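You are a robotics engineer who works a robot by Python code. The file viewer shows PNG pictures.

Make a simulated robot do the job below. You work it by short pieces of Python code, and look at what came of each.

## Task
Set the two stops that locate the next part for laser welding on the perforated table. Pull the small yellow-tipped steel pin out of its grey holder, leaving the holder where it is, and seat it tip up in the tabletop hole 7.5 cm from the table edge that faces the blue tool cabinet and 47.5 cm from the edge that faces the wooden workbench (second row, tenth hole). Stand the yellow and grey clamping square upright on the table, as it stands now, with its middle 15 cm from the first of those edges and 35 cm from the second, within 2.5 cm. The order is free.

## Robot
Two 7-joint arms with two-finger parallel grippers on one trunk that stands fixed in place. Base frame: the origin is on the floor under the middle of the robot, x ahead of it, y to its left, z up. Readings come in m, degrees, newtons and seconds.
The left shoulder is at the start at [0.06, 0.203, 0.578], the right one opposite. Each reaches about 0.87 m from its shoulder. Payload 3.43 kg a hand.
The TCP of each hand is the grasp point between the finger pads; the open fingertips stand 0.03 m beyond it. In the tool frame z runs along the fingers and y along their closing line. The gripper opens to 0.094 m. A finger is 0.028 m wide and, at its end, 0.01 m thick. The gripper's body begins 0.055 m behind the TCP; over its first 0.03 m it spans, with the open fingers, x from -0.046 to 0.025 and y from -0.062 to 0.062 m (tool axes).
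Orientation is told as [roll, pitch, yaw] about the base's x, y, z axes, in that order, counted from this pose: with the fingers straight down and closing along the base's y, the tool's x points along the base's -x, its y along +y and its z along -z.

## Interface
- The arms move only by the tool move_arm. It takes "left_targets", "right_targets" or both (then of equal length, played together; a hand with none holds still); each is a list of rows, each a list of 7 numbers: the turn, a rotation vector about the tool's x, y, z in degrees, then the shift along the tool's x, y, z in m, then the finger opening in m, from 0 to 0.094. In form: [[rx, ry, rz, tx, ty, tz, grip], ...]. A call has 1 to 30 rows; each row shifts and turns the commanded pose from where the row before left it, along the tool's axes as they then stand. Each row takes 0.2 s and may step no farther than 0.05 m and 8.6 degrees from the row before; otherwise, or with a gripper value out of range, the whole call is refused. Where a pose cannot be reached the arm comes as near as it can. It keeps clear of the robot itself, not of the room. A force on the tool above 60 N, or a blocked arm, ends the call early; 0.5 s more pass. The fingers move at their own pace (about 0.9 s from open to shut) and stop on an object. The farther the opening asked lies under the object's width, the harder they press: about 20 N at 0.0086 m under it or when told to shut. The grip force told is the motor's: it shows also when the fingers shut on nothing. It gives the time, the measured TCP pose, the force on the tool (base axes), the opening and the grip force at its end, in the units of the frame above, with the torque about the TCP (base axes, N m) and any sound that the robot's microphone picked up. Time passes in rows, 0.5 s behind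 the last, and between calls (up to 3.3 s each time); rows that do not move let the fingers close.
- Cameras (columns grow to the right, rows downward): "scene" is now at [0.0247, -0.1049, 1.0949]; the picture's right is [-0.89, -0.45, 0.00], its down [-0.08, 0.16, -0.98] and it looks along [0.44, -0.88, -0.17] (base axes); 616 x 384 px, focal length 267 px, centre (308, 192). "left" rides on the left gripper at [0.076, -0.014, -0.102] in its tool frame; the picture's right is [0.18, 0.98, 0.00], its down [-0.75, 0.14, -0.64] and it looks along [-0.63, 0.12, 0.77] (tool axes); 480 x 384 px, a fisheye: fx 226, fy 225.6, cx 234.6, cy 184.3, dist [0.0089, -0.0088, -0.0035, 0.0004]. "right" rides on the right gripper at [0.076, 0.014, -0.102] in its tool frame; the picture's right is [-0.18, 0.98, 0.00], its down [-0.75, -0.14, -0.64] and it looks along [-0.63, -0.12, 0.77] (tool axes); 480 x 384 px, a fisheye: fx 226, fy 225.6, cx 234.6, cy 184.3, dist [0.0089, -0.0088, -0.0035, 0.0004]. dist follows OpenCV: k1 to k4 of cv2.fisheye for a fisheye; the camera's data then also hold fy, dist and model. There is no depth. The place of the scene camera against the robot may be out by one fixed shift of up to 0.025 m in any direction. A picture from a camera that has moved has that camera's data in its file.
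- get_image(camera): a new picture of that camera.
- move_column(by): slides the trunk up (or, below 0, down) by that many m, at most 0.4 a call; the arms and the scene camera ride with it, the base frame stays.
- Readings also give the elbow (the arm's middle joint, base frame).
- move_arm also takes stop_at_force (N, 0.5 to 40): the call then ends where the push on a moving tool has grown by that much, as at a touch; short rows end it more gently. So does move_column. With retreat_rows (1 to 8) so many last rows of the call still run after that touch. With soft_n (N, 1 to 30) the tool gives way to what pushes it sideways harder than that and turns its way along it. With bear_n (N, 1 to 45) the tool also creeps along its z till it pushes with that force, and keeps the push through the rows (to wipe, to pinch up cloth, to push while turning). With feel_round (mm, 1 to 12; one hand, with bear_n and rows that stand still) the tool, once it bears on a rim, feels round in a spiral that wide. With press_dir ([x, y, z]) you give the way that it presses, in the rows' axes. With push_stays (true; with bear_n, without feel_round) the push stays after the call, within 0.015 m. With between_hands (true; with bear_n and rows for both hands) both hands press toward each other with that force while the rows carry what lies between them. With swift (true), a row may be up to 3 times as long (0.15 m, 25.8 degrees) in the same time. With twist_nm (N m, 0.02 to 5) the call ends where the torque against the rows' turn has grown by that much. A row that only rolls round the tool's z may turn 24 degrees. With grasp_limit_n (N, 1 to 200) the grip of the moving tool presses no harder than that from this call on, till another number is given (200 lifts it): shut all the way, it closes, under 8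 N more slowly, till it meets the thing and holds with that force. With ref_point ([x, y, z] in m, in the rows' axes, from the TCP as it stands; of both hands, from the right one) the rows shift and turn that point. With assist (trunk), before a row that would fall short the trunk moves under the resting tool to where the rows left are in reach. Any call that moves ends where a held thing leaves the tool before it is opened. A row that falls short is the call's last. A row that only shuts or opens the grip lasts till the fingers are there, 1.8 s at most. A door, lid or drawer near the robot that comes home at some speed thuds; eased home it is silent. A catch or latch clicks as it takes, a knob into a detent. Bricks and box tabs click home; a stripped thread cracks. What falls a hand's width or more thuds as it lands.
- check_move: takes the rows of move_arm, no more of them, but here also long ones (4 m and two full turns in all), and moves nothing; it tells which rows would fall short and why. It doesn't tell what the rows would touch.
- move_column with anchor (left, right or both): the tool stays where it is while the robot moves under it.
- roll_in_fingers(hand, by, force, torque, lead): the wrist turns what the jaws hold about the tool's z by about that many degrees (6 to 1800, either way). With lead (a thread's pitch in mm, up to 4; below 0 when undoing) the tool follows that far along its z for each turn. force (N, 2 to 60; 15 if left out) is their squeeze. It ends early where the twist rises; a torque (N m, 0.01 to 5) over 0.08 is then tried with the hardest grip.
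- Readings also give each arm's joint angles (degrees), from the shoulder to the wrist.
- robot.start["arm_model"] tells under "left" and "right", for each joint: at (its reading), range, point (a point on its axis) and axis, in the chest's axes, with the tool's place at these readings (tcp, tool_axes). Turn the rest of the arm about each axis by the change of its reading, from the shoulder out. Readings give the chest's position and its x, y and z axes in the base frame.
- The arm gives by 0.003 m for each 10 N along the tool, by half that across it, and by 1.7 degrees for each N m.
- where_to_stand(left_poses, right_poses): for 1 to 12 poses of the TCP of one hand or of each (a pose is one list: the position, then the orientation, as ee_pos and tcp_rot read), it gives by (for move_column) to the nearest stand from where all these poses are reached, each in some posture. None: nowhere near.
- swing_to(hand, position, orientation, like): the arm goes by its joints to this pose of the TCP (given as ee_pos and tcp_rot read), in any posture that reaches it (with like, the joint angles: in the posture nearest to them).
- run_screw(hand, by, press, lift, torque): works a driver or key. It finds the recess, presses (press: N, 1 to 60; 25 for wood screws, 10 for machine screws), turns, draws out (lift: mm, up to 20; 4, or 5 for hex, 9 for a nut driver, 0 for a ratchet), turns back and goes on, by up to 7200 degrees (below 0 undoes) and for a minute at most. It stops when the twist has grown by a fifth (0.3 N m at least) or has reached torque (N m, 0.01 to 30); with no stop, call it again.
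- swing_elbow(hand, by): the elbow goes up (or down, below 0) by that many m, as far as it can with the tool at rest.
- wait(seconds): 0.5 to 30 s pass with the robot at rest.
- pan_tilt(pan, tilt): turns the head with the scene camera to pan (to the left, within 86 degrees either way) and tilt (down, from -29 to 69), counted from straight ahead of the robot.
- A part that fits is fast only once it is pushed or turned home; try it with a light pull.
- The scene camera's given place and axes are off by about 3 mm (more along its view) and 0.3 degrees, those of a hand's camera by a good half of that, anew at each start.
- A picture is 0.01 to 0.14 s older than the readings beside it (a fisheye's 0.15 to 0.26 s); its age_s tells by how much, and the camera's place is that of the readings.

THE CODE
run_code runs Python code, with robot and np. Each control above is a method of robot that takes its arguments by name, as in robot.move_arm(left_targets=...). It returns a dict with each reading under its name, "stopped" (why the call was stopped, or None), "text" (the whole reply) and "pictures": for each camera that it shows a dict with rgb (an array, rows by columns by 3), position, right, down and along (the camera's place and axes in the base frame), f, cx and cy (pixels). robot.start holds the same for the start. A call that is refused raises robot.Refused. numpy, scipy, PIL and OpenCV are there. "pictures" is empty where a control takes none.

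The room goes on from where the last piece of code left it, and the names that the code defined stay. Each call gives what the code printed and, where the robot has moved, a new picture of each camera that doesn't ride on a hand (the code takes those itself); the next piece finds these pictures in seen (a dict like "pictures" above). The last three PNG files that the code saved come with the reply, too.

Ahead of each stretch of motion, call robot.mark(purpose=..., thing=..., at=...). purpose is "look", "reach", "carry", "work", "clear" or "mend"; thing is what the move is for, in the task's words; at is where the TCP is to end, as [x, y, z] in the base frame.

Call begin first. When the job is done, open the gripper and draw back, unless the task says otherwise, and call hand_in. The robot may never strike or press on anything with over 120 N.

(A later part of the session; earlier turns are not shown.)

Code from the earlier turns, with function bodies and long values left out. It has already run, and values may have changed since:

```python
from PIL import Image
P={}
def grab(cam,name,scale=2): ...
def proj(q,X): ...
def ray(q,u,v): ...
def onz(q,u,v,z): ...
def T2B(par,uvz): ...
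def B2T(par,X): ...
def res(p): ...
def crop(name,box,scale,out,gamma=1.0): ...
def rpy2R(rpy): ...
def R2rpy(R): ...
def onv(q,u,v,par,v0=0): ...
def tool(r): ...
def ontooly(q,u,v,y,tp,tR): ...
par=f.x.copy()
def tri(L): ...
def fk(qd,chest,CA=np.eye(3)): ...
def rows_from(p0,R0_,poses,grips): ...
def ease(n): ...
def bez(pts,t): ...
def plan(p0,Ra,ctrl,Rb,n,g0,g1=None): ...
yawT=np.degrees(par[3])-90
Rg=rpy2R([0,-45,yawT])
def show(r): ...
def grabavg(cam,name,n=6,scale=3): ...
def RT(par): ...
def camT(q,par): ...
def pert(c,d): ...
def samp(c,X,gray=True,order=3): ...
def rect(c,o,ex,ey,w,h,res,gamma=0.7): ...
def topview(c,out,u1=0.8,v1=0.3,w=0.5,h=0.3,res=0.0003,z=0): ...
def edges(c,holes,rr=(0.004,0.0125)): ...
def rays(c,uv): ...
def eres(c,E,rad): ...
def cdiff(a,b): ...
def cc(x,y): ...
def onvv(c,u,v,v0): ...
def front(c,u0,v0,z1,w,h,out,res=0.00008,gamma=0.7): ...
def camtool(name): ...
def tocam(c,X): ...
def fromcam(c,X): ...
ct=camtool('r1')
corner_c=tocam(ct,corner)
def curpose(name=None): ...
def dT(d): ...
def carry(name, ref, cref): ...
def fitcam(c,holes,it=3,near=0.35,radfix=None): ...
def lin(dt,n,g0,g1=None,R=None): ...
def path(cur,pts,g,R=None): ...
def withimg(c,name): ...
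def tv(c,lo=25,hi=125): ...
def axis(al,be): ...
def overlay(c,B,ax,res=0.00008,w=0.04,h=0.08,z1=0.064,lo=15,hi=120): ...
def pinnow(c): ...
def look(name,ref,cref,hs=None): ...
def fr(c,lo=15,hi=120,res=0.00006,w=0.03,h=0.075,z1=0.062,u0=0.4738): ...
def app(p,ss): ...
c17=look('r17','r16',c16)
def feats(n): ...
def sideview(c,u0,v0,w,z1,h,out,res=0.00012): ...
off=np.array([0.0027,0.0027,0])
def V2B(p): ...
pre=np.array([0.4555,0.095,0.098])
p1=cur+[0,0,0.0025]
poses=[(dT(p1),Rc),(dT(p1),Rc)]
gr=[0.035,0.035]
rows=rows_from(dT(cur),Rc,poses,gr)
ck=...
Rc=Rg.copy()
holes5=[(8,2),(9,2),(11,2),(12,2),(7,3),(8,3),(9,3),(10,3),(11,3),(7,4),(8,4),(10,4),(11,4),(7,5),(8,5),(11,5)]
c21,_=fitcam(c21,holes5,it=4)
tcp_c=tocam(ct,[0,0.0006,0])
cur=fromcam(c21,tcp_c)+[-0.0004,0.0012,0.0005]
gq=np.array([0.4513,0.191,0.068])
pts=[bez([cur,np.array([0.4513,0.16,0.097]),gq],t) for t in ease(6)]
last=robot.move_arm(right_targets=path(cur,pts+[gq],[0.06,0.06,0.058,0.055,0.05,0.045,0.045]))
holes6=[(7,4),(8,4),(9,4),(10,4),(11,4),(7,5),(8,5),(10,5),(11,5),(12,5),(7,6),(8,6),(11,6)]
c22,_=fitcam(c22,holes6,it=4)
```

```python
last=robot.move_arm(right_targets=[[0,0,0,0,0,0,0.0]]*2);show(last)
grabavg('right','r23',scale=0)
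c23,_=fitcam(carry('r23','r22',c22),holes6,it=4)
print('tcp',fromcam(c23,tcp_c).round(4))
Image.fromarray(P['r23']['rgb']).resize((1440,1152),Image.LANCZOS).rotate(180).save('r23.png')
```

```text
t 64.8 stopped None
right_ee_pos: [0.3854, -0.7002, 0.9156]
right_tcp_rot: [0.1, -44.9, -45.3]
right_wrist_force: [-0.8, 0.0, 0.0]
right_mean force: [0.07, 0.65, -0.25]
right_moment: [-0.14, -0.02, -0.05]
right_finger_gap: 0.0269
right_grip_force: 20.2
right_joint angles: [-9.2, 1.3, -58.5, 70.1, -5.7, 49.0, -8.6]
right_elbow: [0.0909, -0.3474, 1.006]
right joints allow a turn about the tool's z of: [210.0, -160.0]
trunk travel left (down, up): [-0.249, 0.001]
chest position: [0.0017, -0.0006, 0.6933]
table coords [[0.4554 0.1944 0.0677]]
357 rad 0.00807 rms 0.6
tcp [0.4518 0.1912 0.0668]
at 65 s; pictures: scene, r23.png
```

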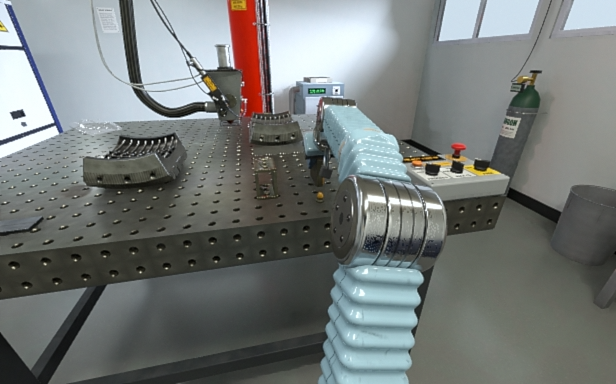

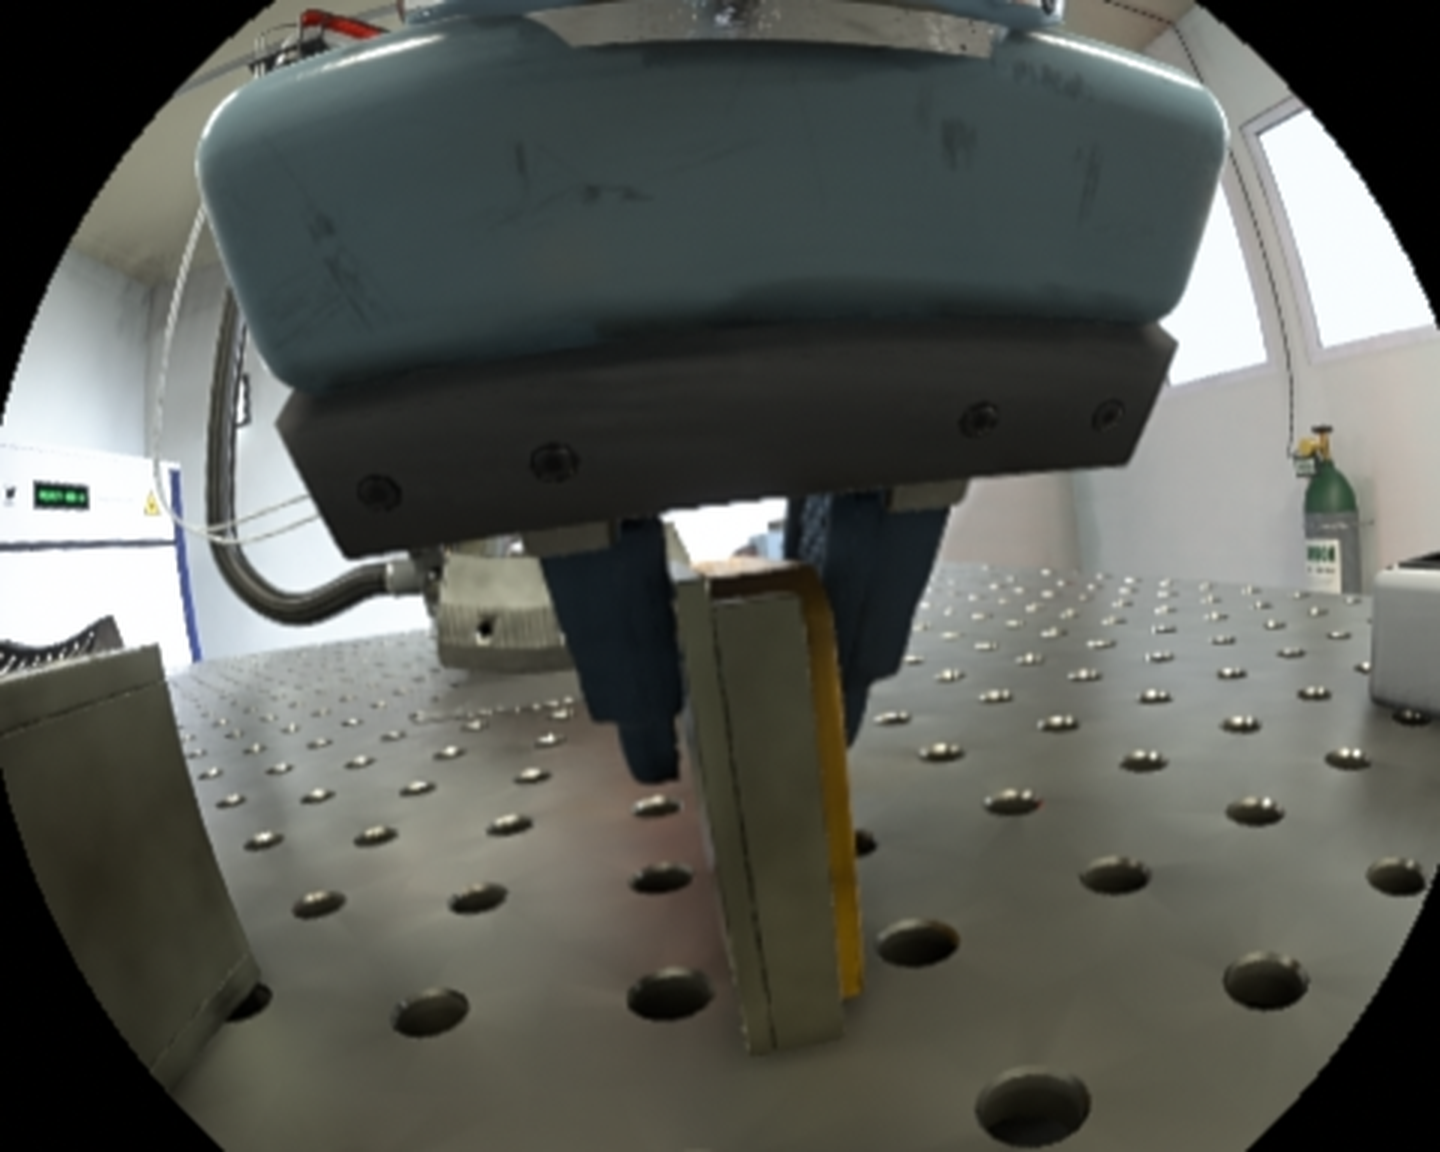

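```python
dest=np.array([0.35,0.146,0.0668])
robot.mark(purpose="carry", thing="yellow and grey clamping square", at=V2B(dest))
pts=[np.array([0,0,z]) for z in(0.003,0.007,0.01,0.01,0.01)]
last=robot.move_arm(right_targets=path(np.zeros(3),pts,0.0));show(last)
grabavg('right','r24',scale=0)
c24,_=fitcam(carry('r24','r23',c23),holes6,it=4)
print('tcp',fromcam(c24,tcp_c).round(4));cdiff(c24,c23)
ims=[crop(n,(160,15,300,225),5,'c1.png',0.6).rotate(180) for n in('r23','r24')]
Image.fromarray(np.hstack(ims)).save('c1.png')
```

```text
t 66.5 stopped None
right_ee_pos: [0.3852, -0.6982, 0.926]
right_tcp_rot: [0.1, -44.9, -45.3]
right_wrist_force: [2.0, -0.2, 2.8]
right_mean force: [0.12, 0.27, 0.16]
right_moment: [0.09, 0.16, -0.03]
right_finger_gap: 0.027
right_grip_force: 19.6
right_joint angles: [-9.0, 1.7, -58.4, 68.0, -5.2, 51.0, -8.8]
right_elbow: [0.0953, -0.3441, 1.0079]
right joints allow a turn about the tool's z of: [210.0, -160.0]
trunk travel left (down, up): [-0.249, 0.001]
chest position: [0.0016, -0.0003, 0.6933]
table coords [[0.4566 0.1929 0.0781]]
365 rad 0.00832 rms 0.631
tcp [0.4532 0.1897 0.0773]
dpos mm [ 1.   -1.54 10.5 ] drot deg [ 0.006 -0.084 -0.127]
at 67 s; pictures: scene, c1.png
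```

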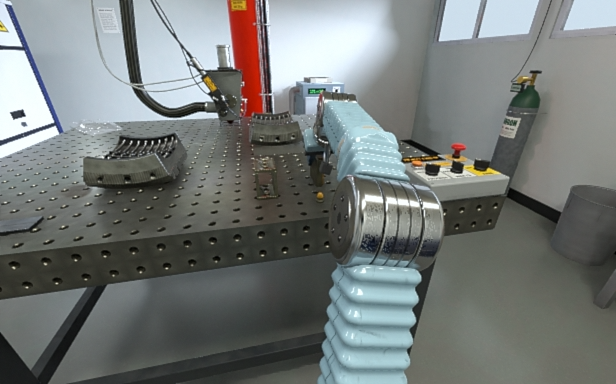

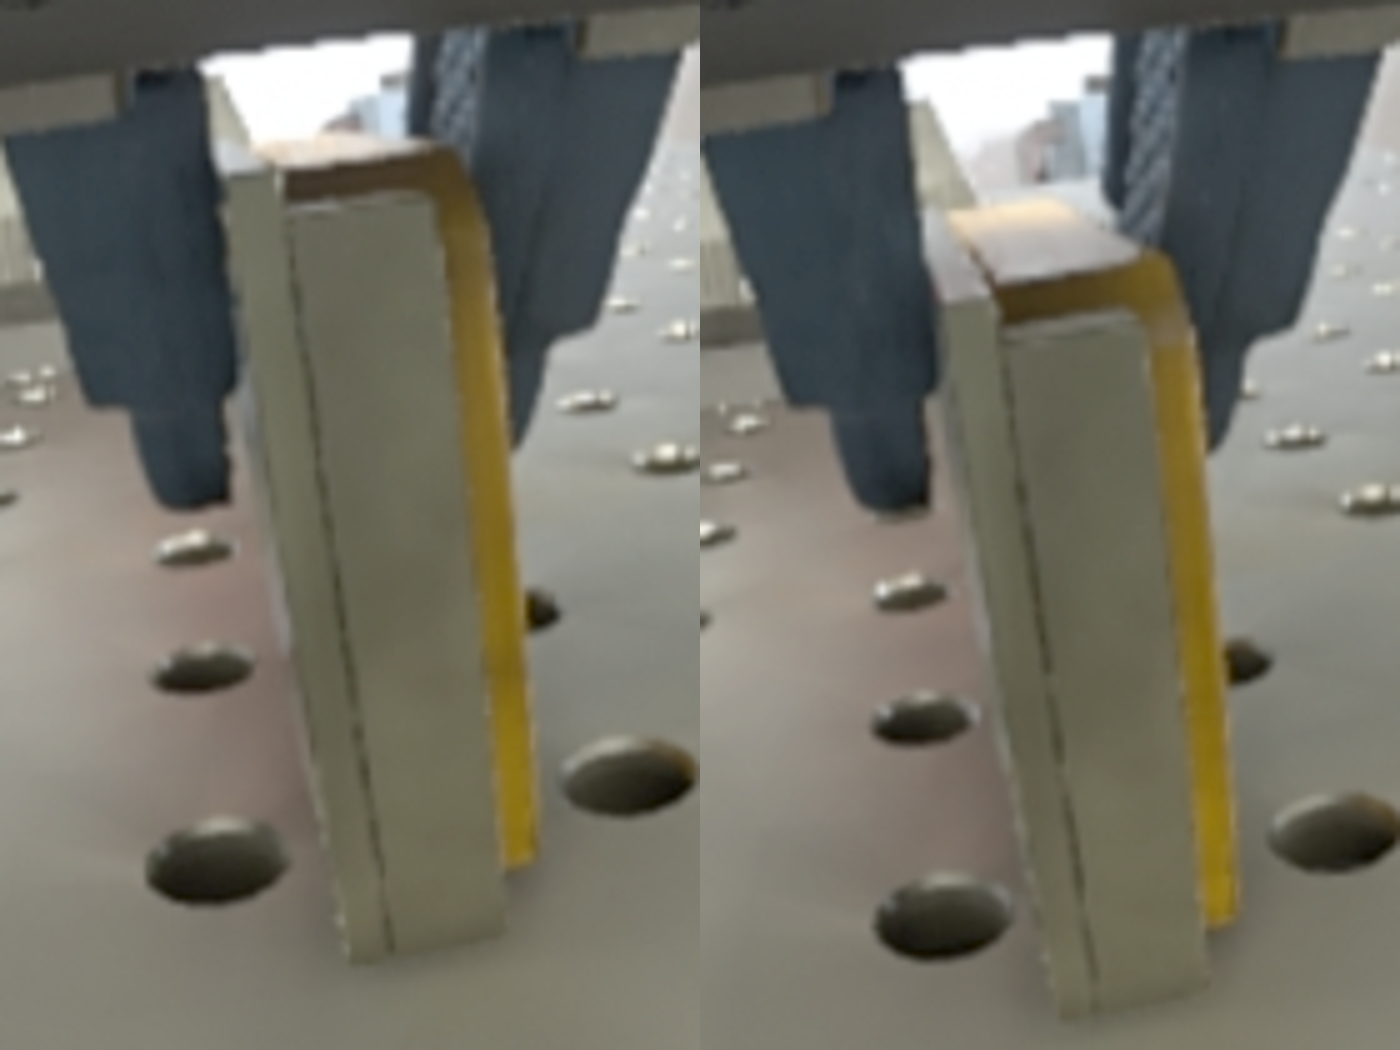

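```python
topview(c24,'t24.png',u1=0.55,v1=0.28,w=0.2,h=0.17,res=0.0002)
cur=fromcam(c24,tcp_c)
g2=np.array([0.4525,0.1845,0.092])
robot.mark(purpose="mend", thing="yellow and grey clamping square", at=V2B(g2))
pts=[cur]+[cur+(g2-cur)*t for t in ease(3)]+[g2,g2,g2,g2]
rows=path(cur,pts,[0.036]*5+[0.0]*3)
ck=robot.check_move(right_targets=rows+path(g2,[np.array(p) for p in([0.4525,0.1845,0.107],[0.35,0.14,0.107],[0.35,0.14,0.09])],0.0))['text'];print(ck)
assert 'every row' in ck
last=robot.move_arm(right_targets=rows);show(last)
grabavg('right','r25',scale=0)
c25,_=fitcam(carry('r25','r24',c24),holes6,it=4)
print('tcp',fromcam(c25,tcp_c).round(4))
crop('r25',(160,0,300,210),5,'c1.png',0.6).rotate(180).save('c1.png')
topview(c25,'t25.png',u1=0.55,v1=0.28,w=0.2,h=0.17,res=0.0002)
```

```text
every row is in reach
t 69.0 stopped None
right_ee_pos: [0.3793, -0.6954, 0.9413]
right_tcp_rot: [0.1, -44.9, -45.5]
right_wrist_force: [1.3, 1.2, 2.3]
right_mean force: [0.52, 0.23, 1.73]
right_moment: [0.03, -0.03, -0.09]
right_finger_gap: 0.0241
right_grip_force: 20.1
right_joint angles: [-9.2, 1.4, -58.0, 65.4, -5.9, 53.8, -8.4]
right_elbow: [0.0924, -0.3443, 1.0058]
right joints allow a turn about the tool's z of: [180.0, -160.0]
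trunk travel left (down, up): [-0.249, 0.001]
chest position: [0.0017, -0.0001, 0.6933]
table coords [[0.4544 0.1867 0.0934]]
367 rad 0.00841 rms 0.591
tcp [0.4518 0.1848 0.0922]
at 69 s; pictures: scene, t24.png, c1.png, t25.png
```

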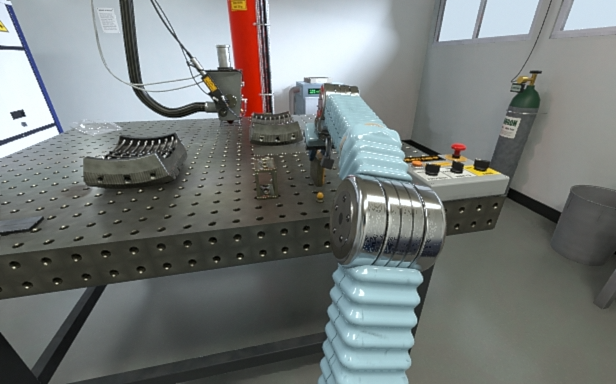

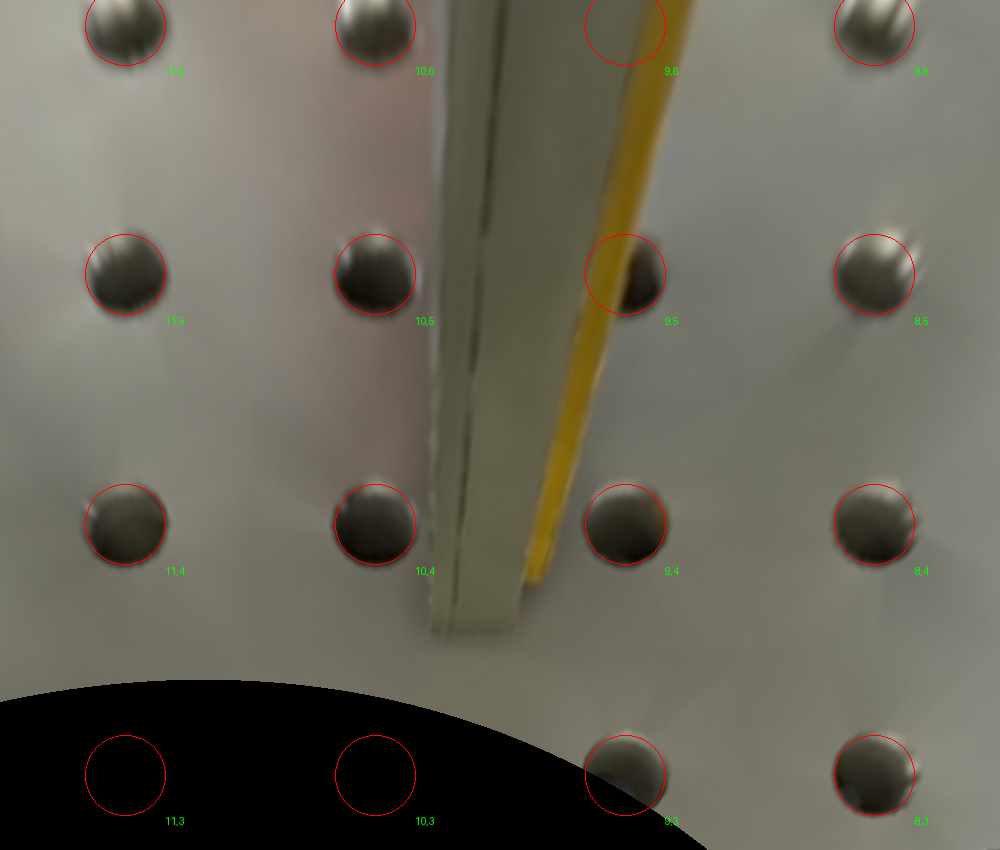

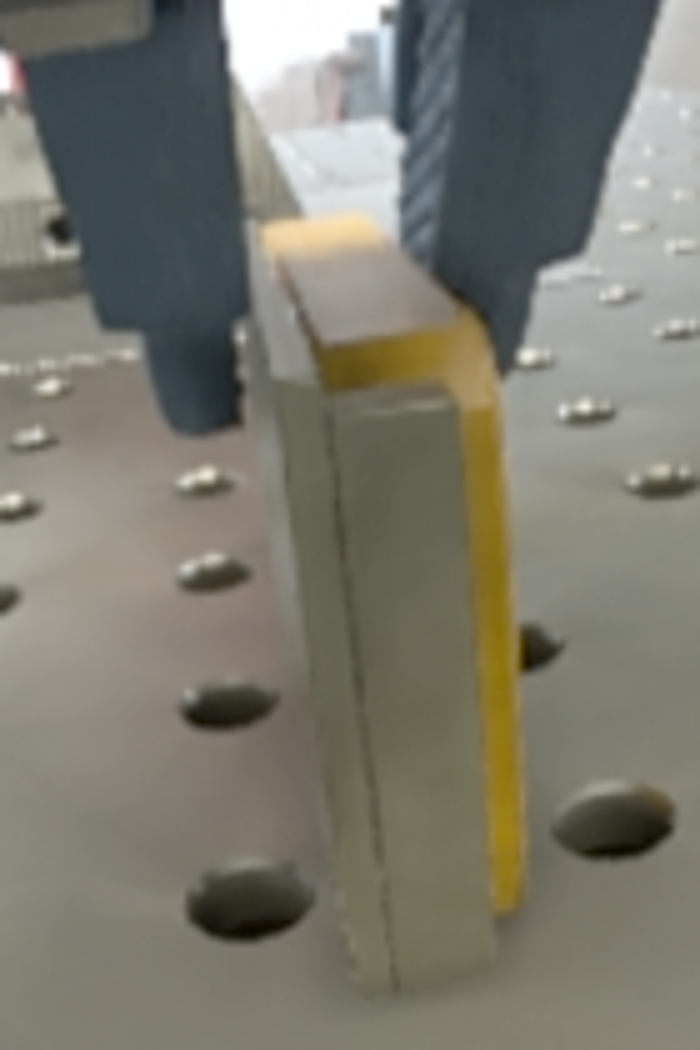

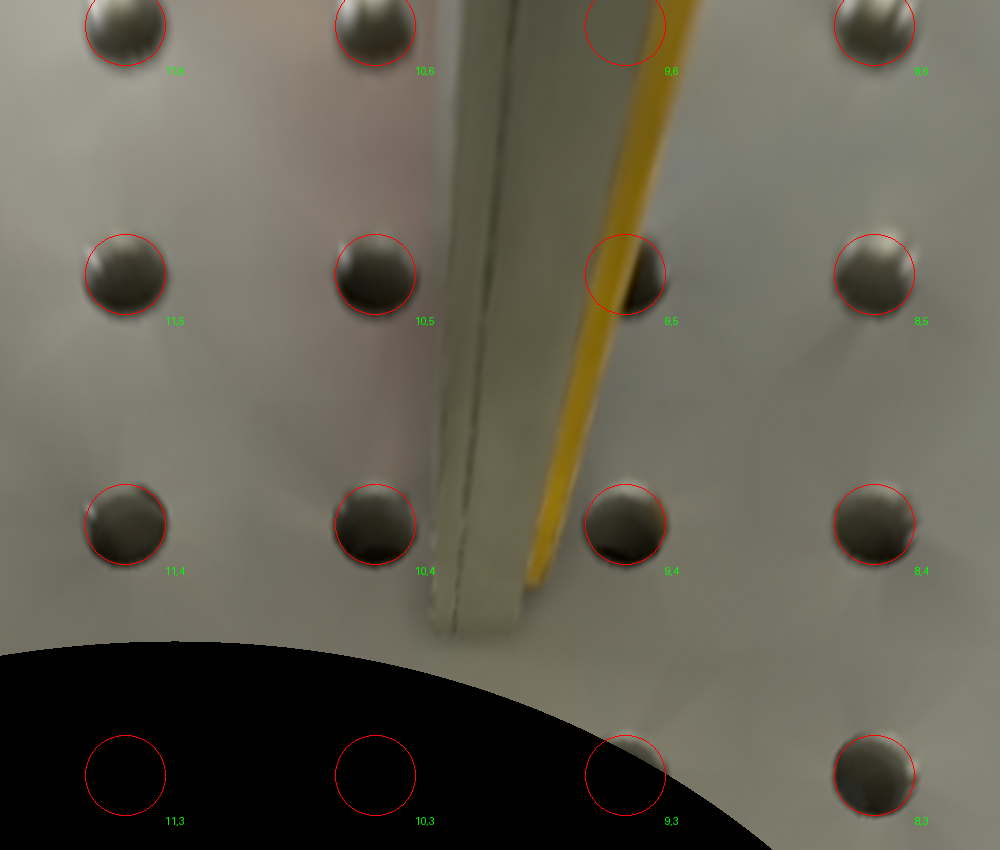

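```python
g3=g2+[0.0005,0,0.003]
robot.mark(purpose="mend", thing="yellow and grey clamping square", at=V2B(g3))
rows=path(g2,[g2,g3,g3,g3,g3,g3],[0.03]*3+[0.0]*3)
last=robot.move_arm(right_targets=rows);show(last)
grabavg('right','r26',scale=0)
c26,_=fitcam(carry('r26','r25',c25),holes6,it=4)
print('tcp',fromcam(c26,tcp_c).round(4))
crop('r26',(160,0,300,210),5,'c1.png',0.6).rotate(180).save('c1.png')
front(c26,0.452,0.153,0.1,0.07,0.11,'c2.png',res=0.0001)
```

```text
t 70.9 stopped None
right_ee_pos: [0.3801, -0.6953, 0.9421]
right_tcp_rot: [0.3, -45.0, -45.4]
right_wrist_force: [0.3, 0.8, 0.2]
right_mean force: [0.13, 0.53, -0.27]
right_moment: [-0.11, -0.12, 0.04]
right_finger_gap: 0.0223
right_grip_force: 19.9
right_joint angles: [-9.2, 1.5, -58.1, 65.0, -5.6, 54.0, -8.5]
right_elbow: [0.0935, -0.3437, 1.0092]
right joints allow a turn about the tool's z of: [210.0, -160.0]
trunk travel left (down, up): [-0.249, 0.001]
chest position: [0.0017, -0.0003, 0.6933]
table coords [[0.455  0.1872 0.0942]]
369 rad 0.00842 rms 0.563
tcp [0.4525 0.1852 0.0945]
at 71 s; pictures: scene, c1.png, c2.png
```

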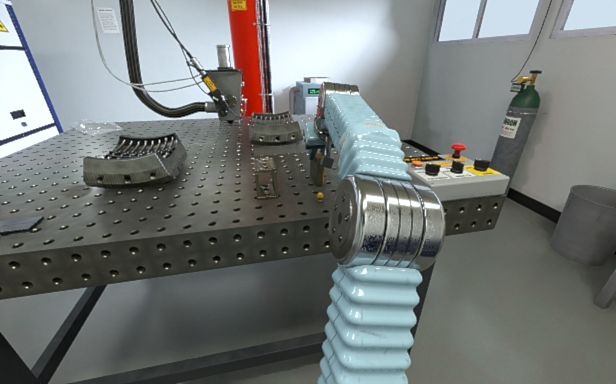

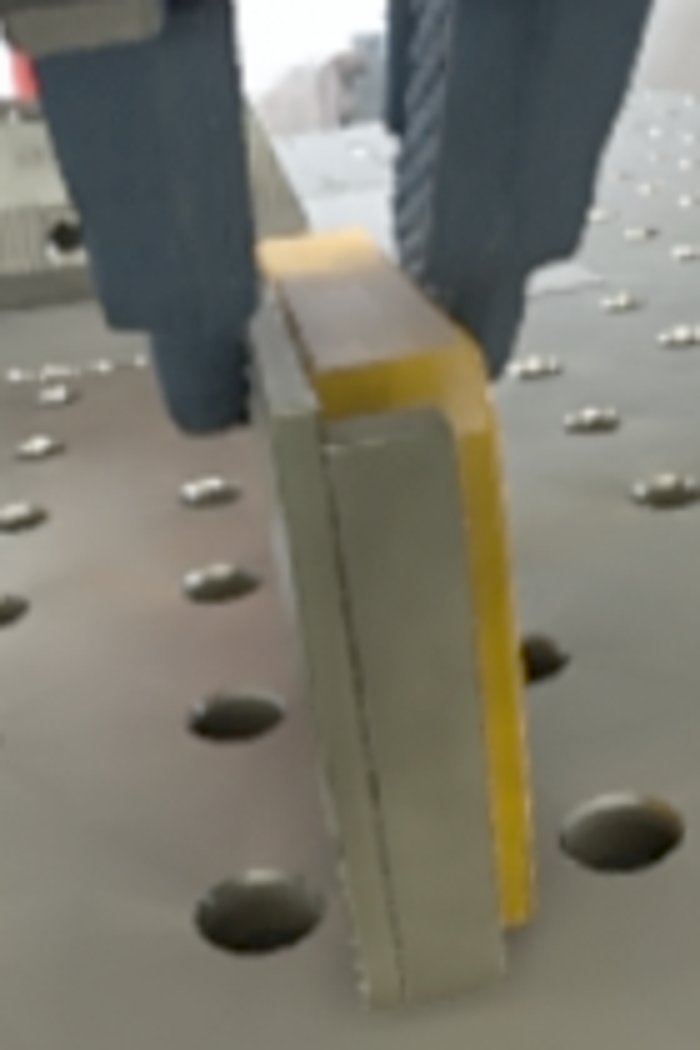

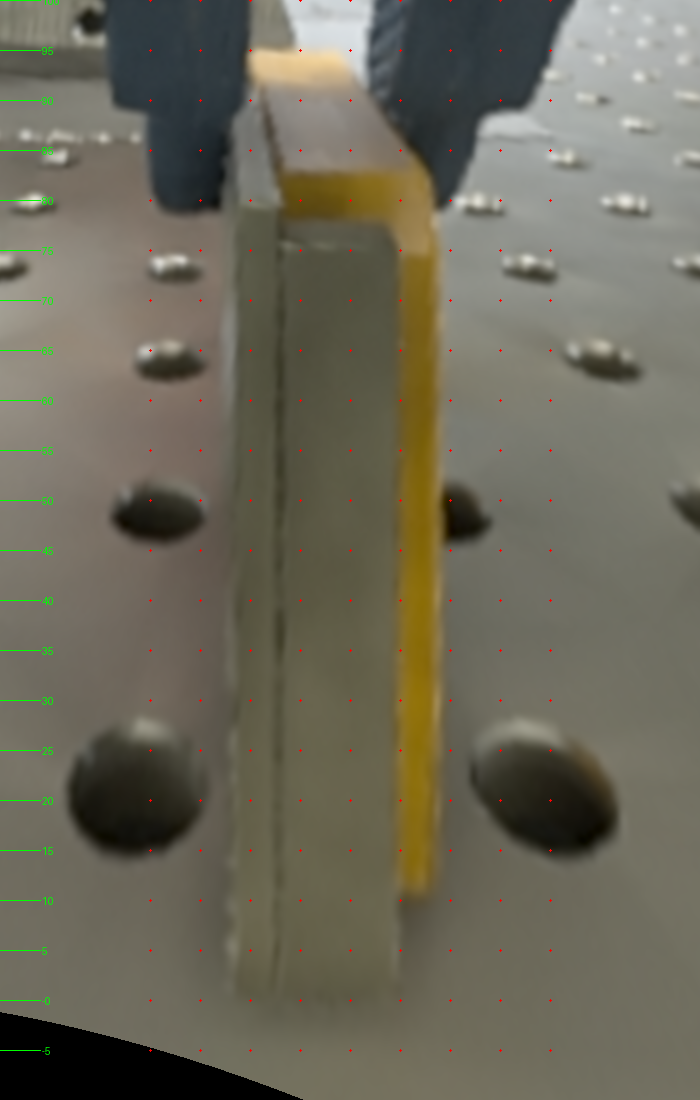

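```python
dest=np.array([0.35,0.14,0.0945])
robot.mark(purpose="carry", thing="yellow and grey clamping square", at=V2B(dest))
pts=[np.array([0,0,z]) for z in(0.002,0.005,0.007,0.007,0.007,0.007)]
last=robot.move_arm(right_targets=path(np.zeros(3),pts,0.0));show(last)
grabavg('right','r27',scale=0)
c27,_=fitcam(carry('r27','r26',c26),holes6,it=4)
print('tcp',fromcam(c27,tcp_c).round(4));cdiff(c27,c26)
ims=[crop(n,(160,0,300,210),5,'c1.png',0.6).rotate(180) for n in('r26','r27')]
Image.fromarray(np.hstack(ims)).save('c1.png')
```

```text
t 72.2 stopped None
right_ee_pos: [0.3799, -0.6971, 0.9473]
right_tcp_rot: [0.1, -44.7, -45.4]
right_wrist_force: [0.3, 0.1, -7.4]
right_mean force: [0.01, 0.34, -7.7]
right_moment: [0.05, 0.05, 0.02]
right_finger_gap: 0.0222
right_grip_force: 19.7
right_joint angles: [-8.9, 2.0, -58.1, 63.5, -5.1, 55.4, -8.8]
right_elbow: [0.0957, -0.3462, 1.0037]
right joints allow a turn about the tool's z of: [200.0, -160.0]
trunk travel left (down, up): [-0.249, 0.001]
chest position: [0.0014, -0.0023, 0.6939]
table coords [[0.4536 0.1884 0.0994]]
372 rad 0.00835 rms 0.53
tcp [0.452  0.1849 0.099 ]
dpos mm [-0.2  -0.11  5.12] drot deg [-0.304  0.145  0.106]
at 72 s; pictures: scene, c1.png
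```

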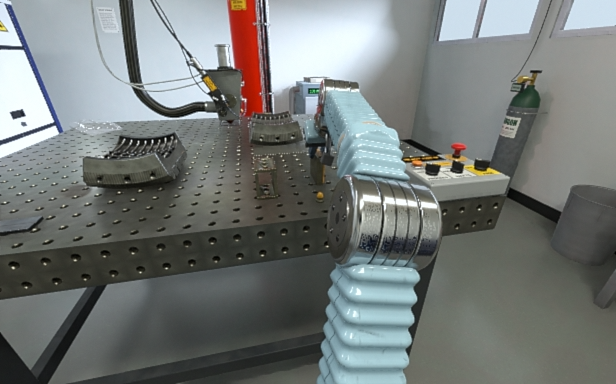

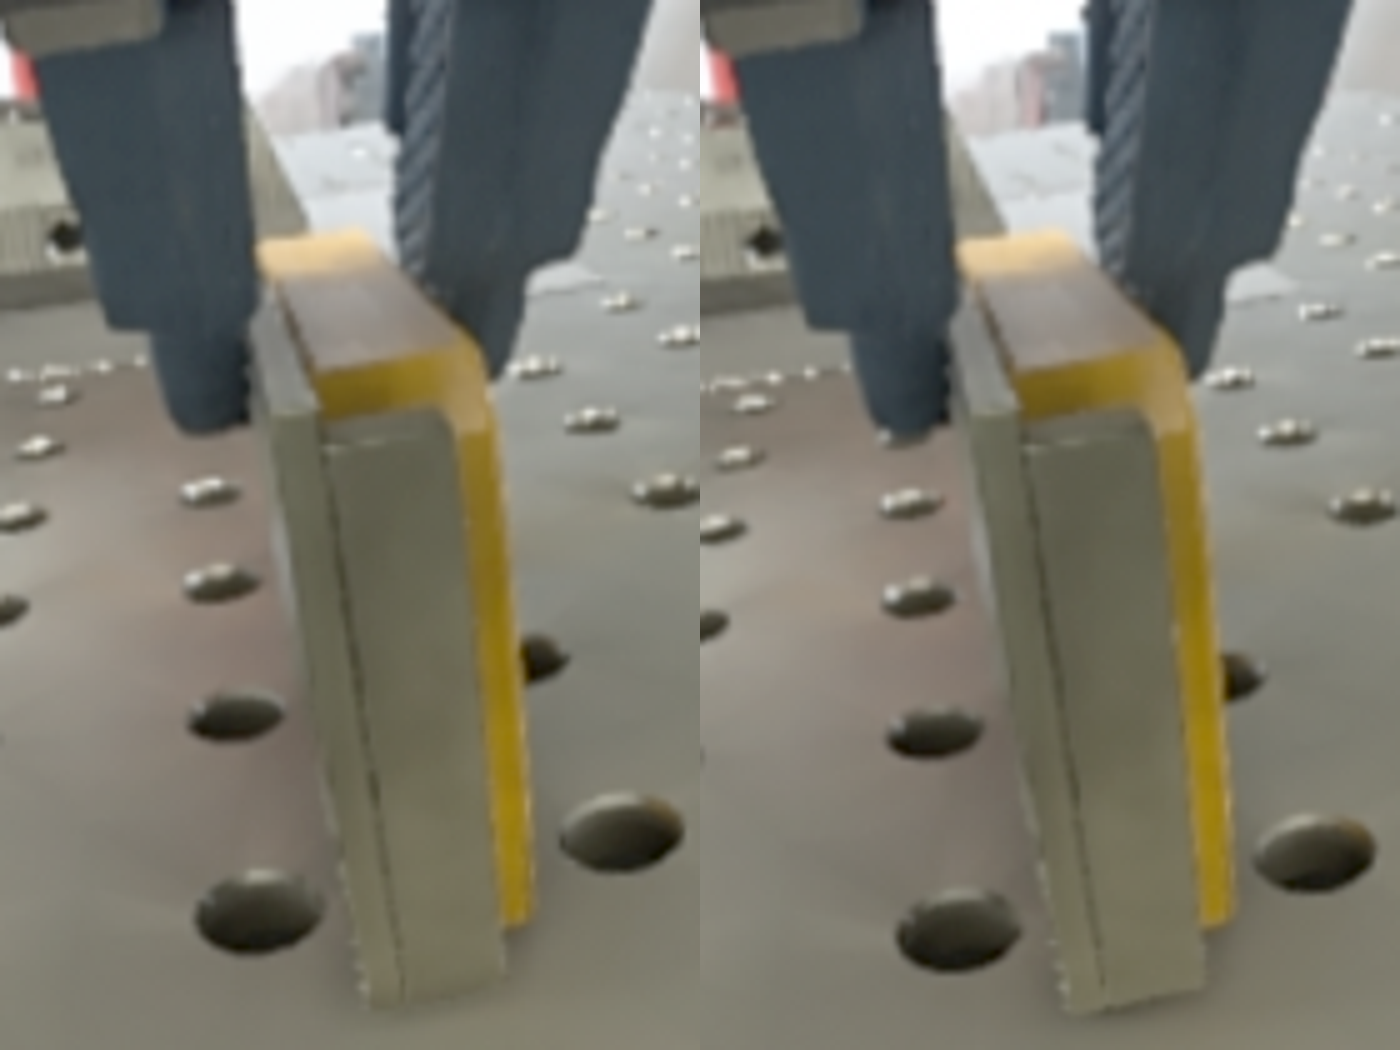

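```python
D=np.array([-0.1025,-0.0445,0])
ctrl=[np.zeros(3),np.array([0,0,0.01]),D+[0,0,0.01],D]
pts=[bez(ctrl,t) for t in np.arange(1,10)/9]+[D+[0,0,z] for z in(-0.003,-0.0055,-0.0072,-0.0072,-0.0072,-0.0072)]
rows=path(np.zeros(3),pts,0.0)
ck=robot.check_move(right_targets=rows)['text'];print(ck)
assert 'every row' in ck
last=robot.move_arm(right_targets=rows);show(last)
grabavg('right','r28',scale=0)
holes7=[(6,3),(7,3),(8,3),(9,3),(10,3),(6,4),(8,4),(9,4),(10,4),(6,5),(9,5),(10,5),(11,4)]
c28,_=fitcam(carry('r28','r26',c26),holes7,it=4)
print('tcp',fromcam(c28,tcp_c).round(4));cdiff(c28,c26)
ims=[crop(n,(160,0,300,210),5,'c1.png',0.6).rotate(180) for n in('r26','r28')]
Image.fromarray(np.hstack(ims)).save('c1.png')
topview(c28,'t28.png',u1=0.5,v1=0.25,w=0.3,h=0.2,res=0.00025)
```

```text
every row is in reach
t 75.3 stopped None
right_ee_pos: [0.2754, -0.7359, 0.943]
right_tcp_rot: [0.1, -44.9, -45.2]
right_wrist_force: [0.7, -0.2, -7.9]
right_mean force: [0.32, 0.01, -7.88]
right_moment: [0.04, 0.05, 0.02]
right_finger_gap: 0.0222
right_grip_force: 19.8
right_joint angles: [-6.3, -6.0, -63.8, 65.1, -0.7, 57.0, -21.6]
right_elbow: [0.044, -0.3534, 1.002]
right joints allow a turn about the tool's z of: [190.0, -170.0]
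trunk travel left (down, up): [-0.249, 0.001]
chest position: [0.0011, -0.0024, 0.6934]
table coords [[0.3521 0.1423 0.0951]]
346 rad 0.00836 rms 0.526
tcp [0.3494 0.1396 0.0949]
dpos mm [-102.94  -45.57    0.43] drot deg [-0.018  0.167  0.019]
at 75 s; pictures: scene, c1.png, t28.png
```

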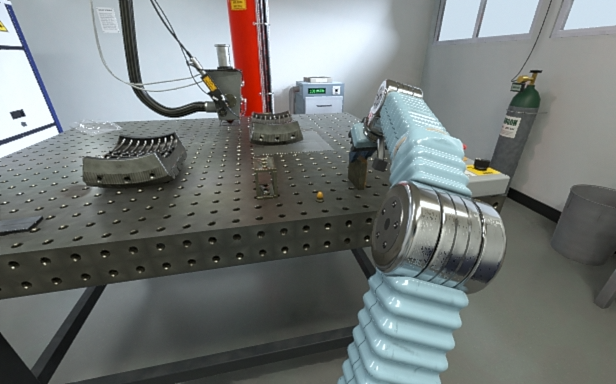

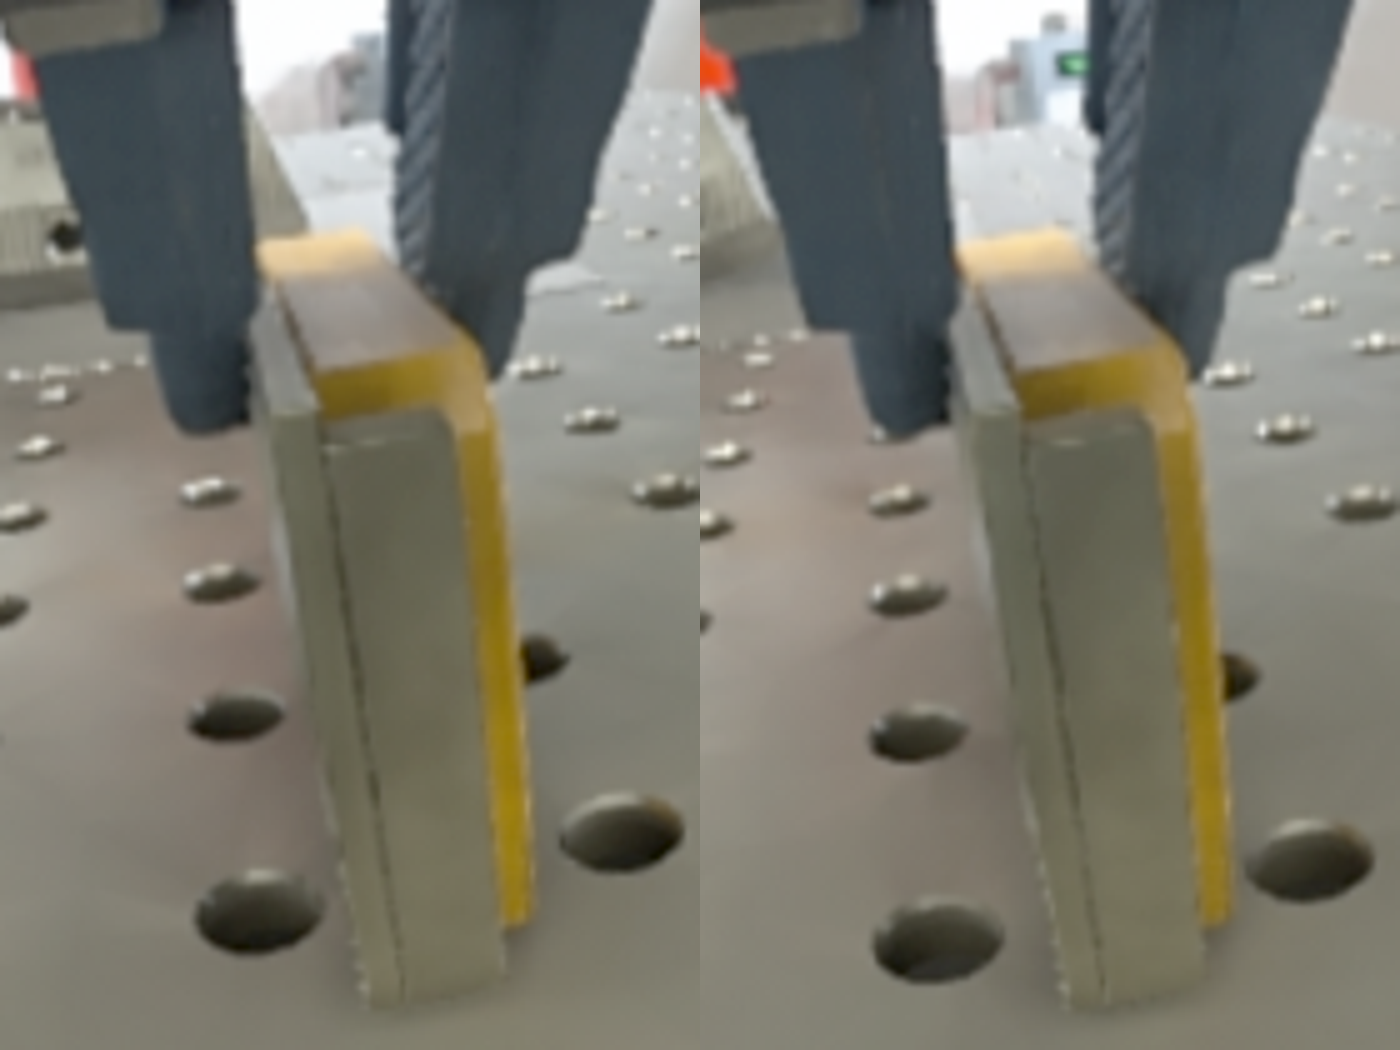

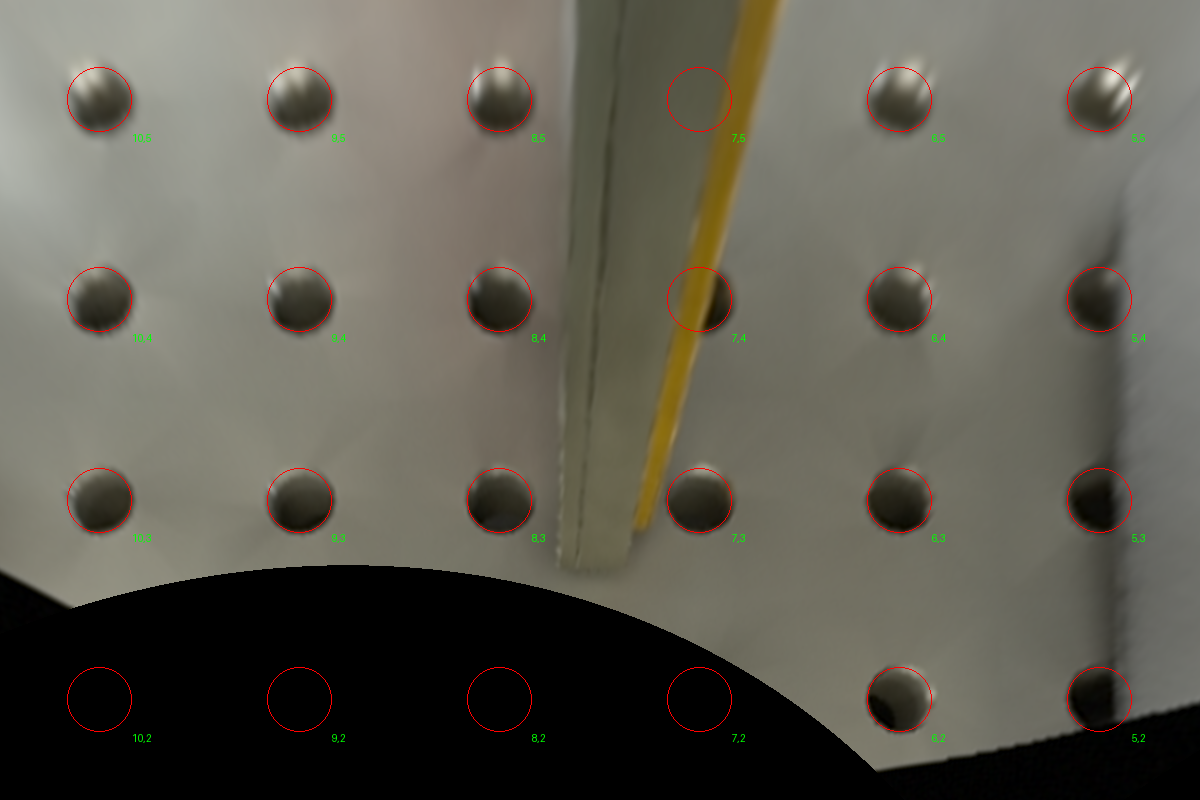

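```python
pts=[np.array([0,0,z]) for z in(-0.001,-0.002,-0.003,-0.003,-0.003,-0.003)]
last=robot.move_arm(right_targets=path(np.zeros(3),pts,0.0));show(last)
grabavg('right','r29',scale=0)
c29,_=fitcam(carry('r29','r28',c28),holes7,it=4)
print('tcp',fromcam(c29,tcp_c).round(4));cdiff(c29,c26)
front(c29,0.35,0.108,0.1,0.07,0.11,'c2.png',res=0.0001)
```

```text
t 76.6 stopped None
right_ee_pos: [0.2758, -0.7355, 0.9425]
right_tcp_rot: [-0.1, -45.0, -45.1]
right_wrist_force: [-2.3, 1.3, 3.0]
right_mean force: [-1.09, 0.27, 2.05]
right_moment: [0.15, 0.14, 0.05]
right_finger_gap: 0.0222
right_grip_force: 19.9
right_joint angles: [-6.2, -6.1, -63.7, 65.5, -0.8, 56.5, -21.6]
right_elbow: [0.0431, -0.354, 1.0042]
right joints allow a turn about the tool's z of: [200.0, -180.0]
trunk travel left (down, up): [-0.249, 0.001]
chest position: [0.0015, -0.0006, 0.6918]
table coords [[0.3527 0.1423 0.0946]]
345 rad 0.00837 rms 0.455
tcp [0.3501 0.1398 0.0944]
dpos mm [-102.36  -45.46   -0.36] drot deg [ 0.104  0.225 -0.033]
at 77 s; pictures: scene, c2.png
```

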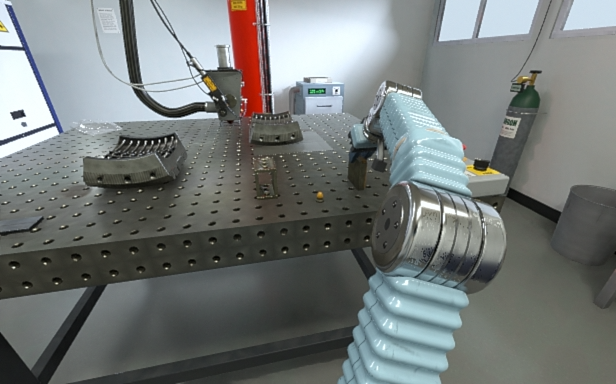

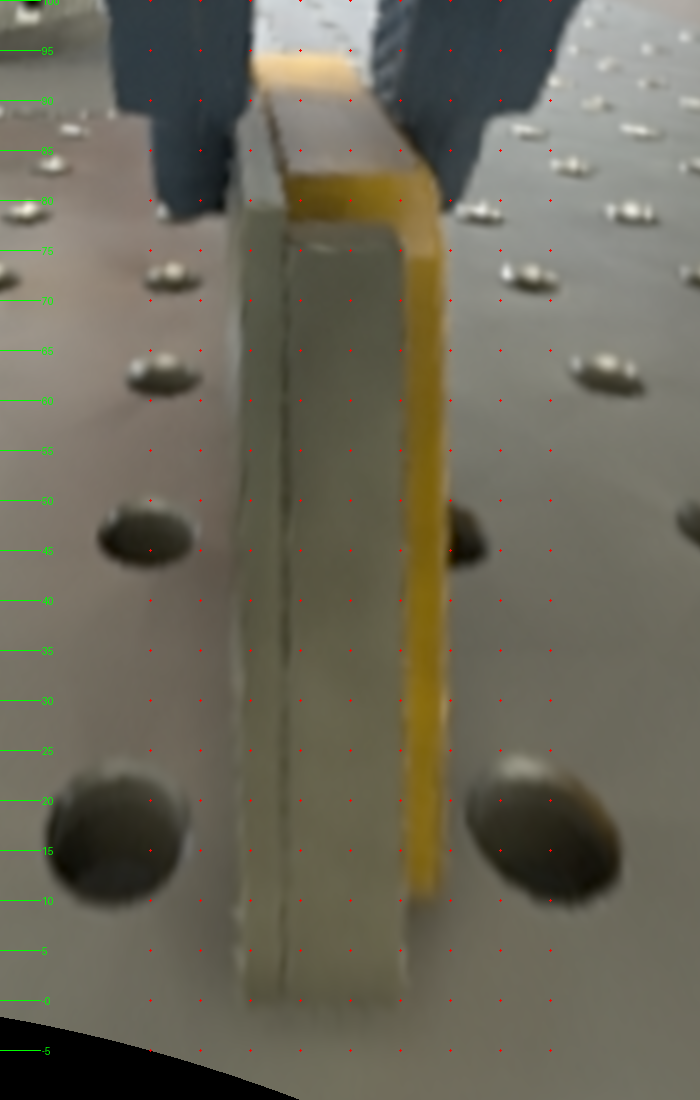

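```python
cur=np.array([0.35,0.14,0.094]);end=np.array([0.39,0.015,0.185])
robot.mark(purpose="clear", thing="yellow and grey clamping square", at=V2B(end))
pts=[cur,cur]+[bez([cur,cur+[0,-0.06,0.06],end],t) for t in ease(7)]
rows=path(cur,pts,[0.045,0.05,0.06,0.07,0.08,0.09,0.094,0.094,0.094])
ck=robot.check_move(right_targets=rows)['text'];print(ck)
assert 'every row' in ck
last=robot.move_arm(right_targets=rows);show(last)
last=robot.wait(seconds=1.0);print([l for l in last['text'].split('\n') if 'sound' in l])
grabavg('right','r30',scale=0)
holes8=[(6,1),(7,1),(8,1),(9,1),(10,1),(6,2),(7,2),(8,2),(9,2),(11,2),(12,2),(6,3),(9,3),(11,3),(9,4),(10,4)]
c30,_=fitcam(carry('r30','r29',c29),holes8,it=4)
Image.fromarray(P['r30']['rgb']).resize((1440,1152),Image.LANCZOS).rotate(180).save('r30.png')
topview(c30,'t30.png',u1=0.68,v1=0.28,w=0.5,h=0.3,res=0.0003)
grabavg('scene','s6',scale=0)
Image.fromarray(np.vstack([crop(n,(230,110,530,240),6,'c2.png',0.7) for n in('s4','s6')])).save('c2.png')
```

```text
every row is in reach
t 80.0 stopped None
right_ee_pos: [0.2177, -0.62, 1.0322]
right_tcp_rot: [-0.4, -44.9, -45.2]
right_wrist_force: [-0.1, -0.7, 1.1]
right_moment: [-0.01, -0.02, 0.03]
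right_finger_gap: 0.094
right_grip_force: 0.1
right_joint angles: [10.2, -24.4, -20.9, 70.8, -28.0, 73.0, -2.0]
right_elbow: [-0.0516, -0.3092, 1.0021]
right joints allow a turn about the tool's z of: [200.0, -190.0]
trunk travel left (down, up): [-0.248, 0.002]
chest position: [0.0015, -0.0005, 0.6918]
table coords [[0.3928 0.0194 0.1843]]
[]
320 rad 0.00821 rms 0.26
at 81 s; pictures: scene, r30.png, t30.png, c2.png
```

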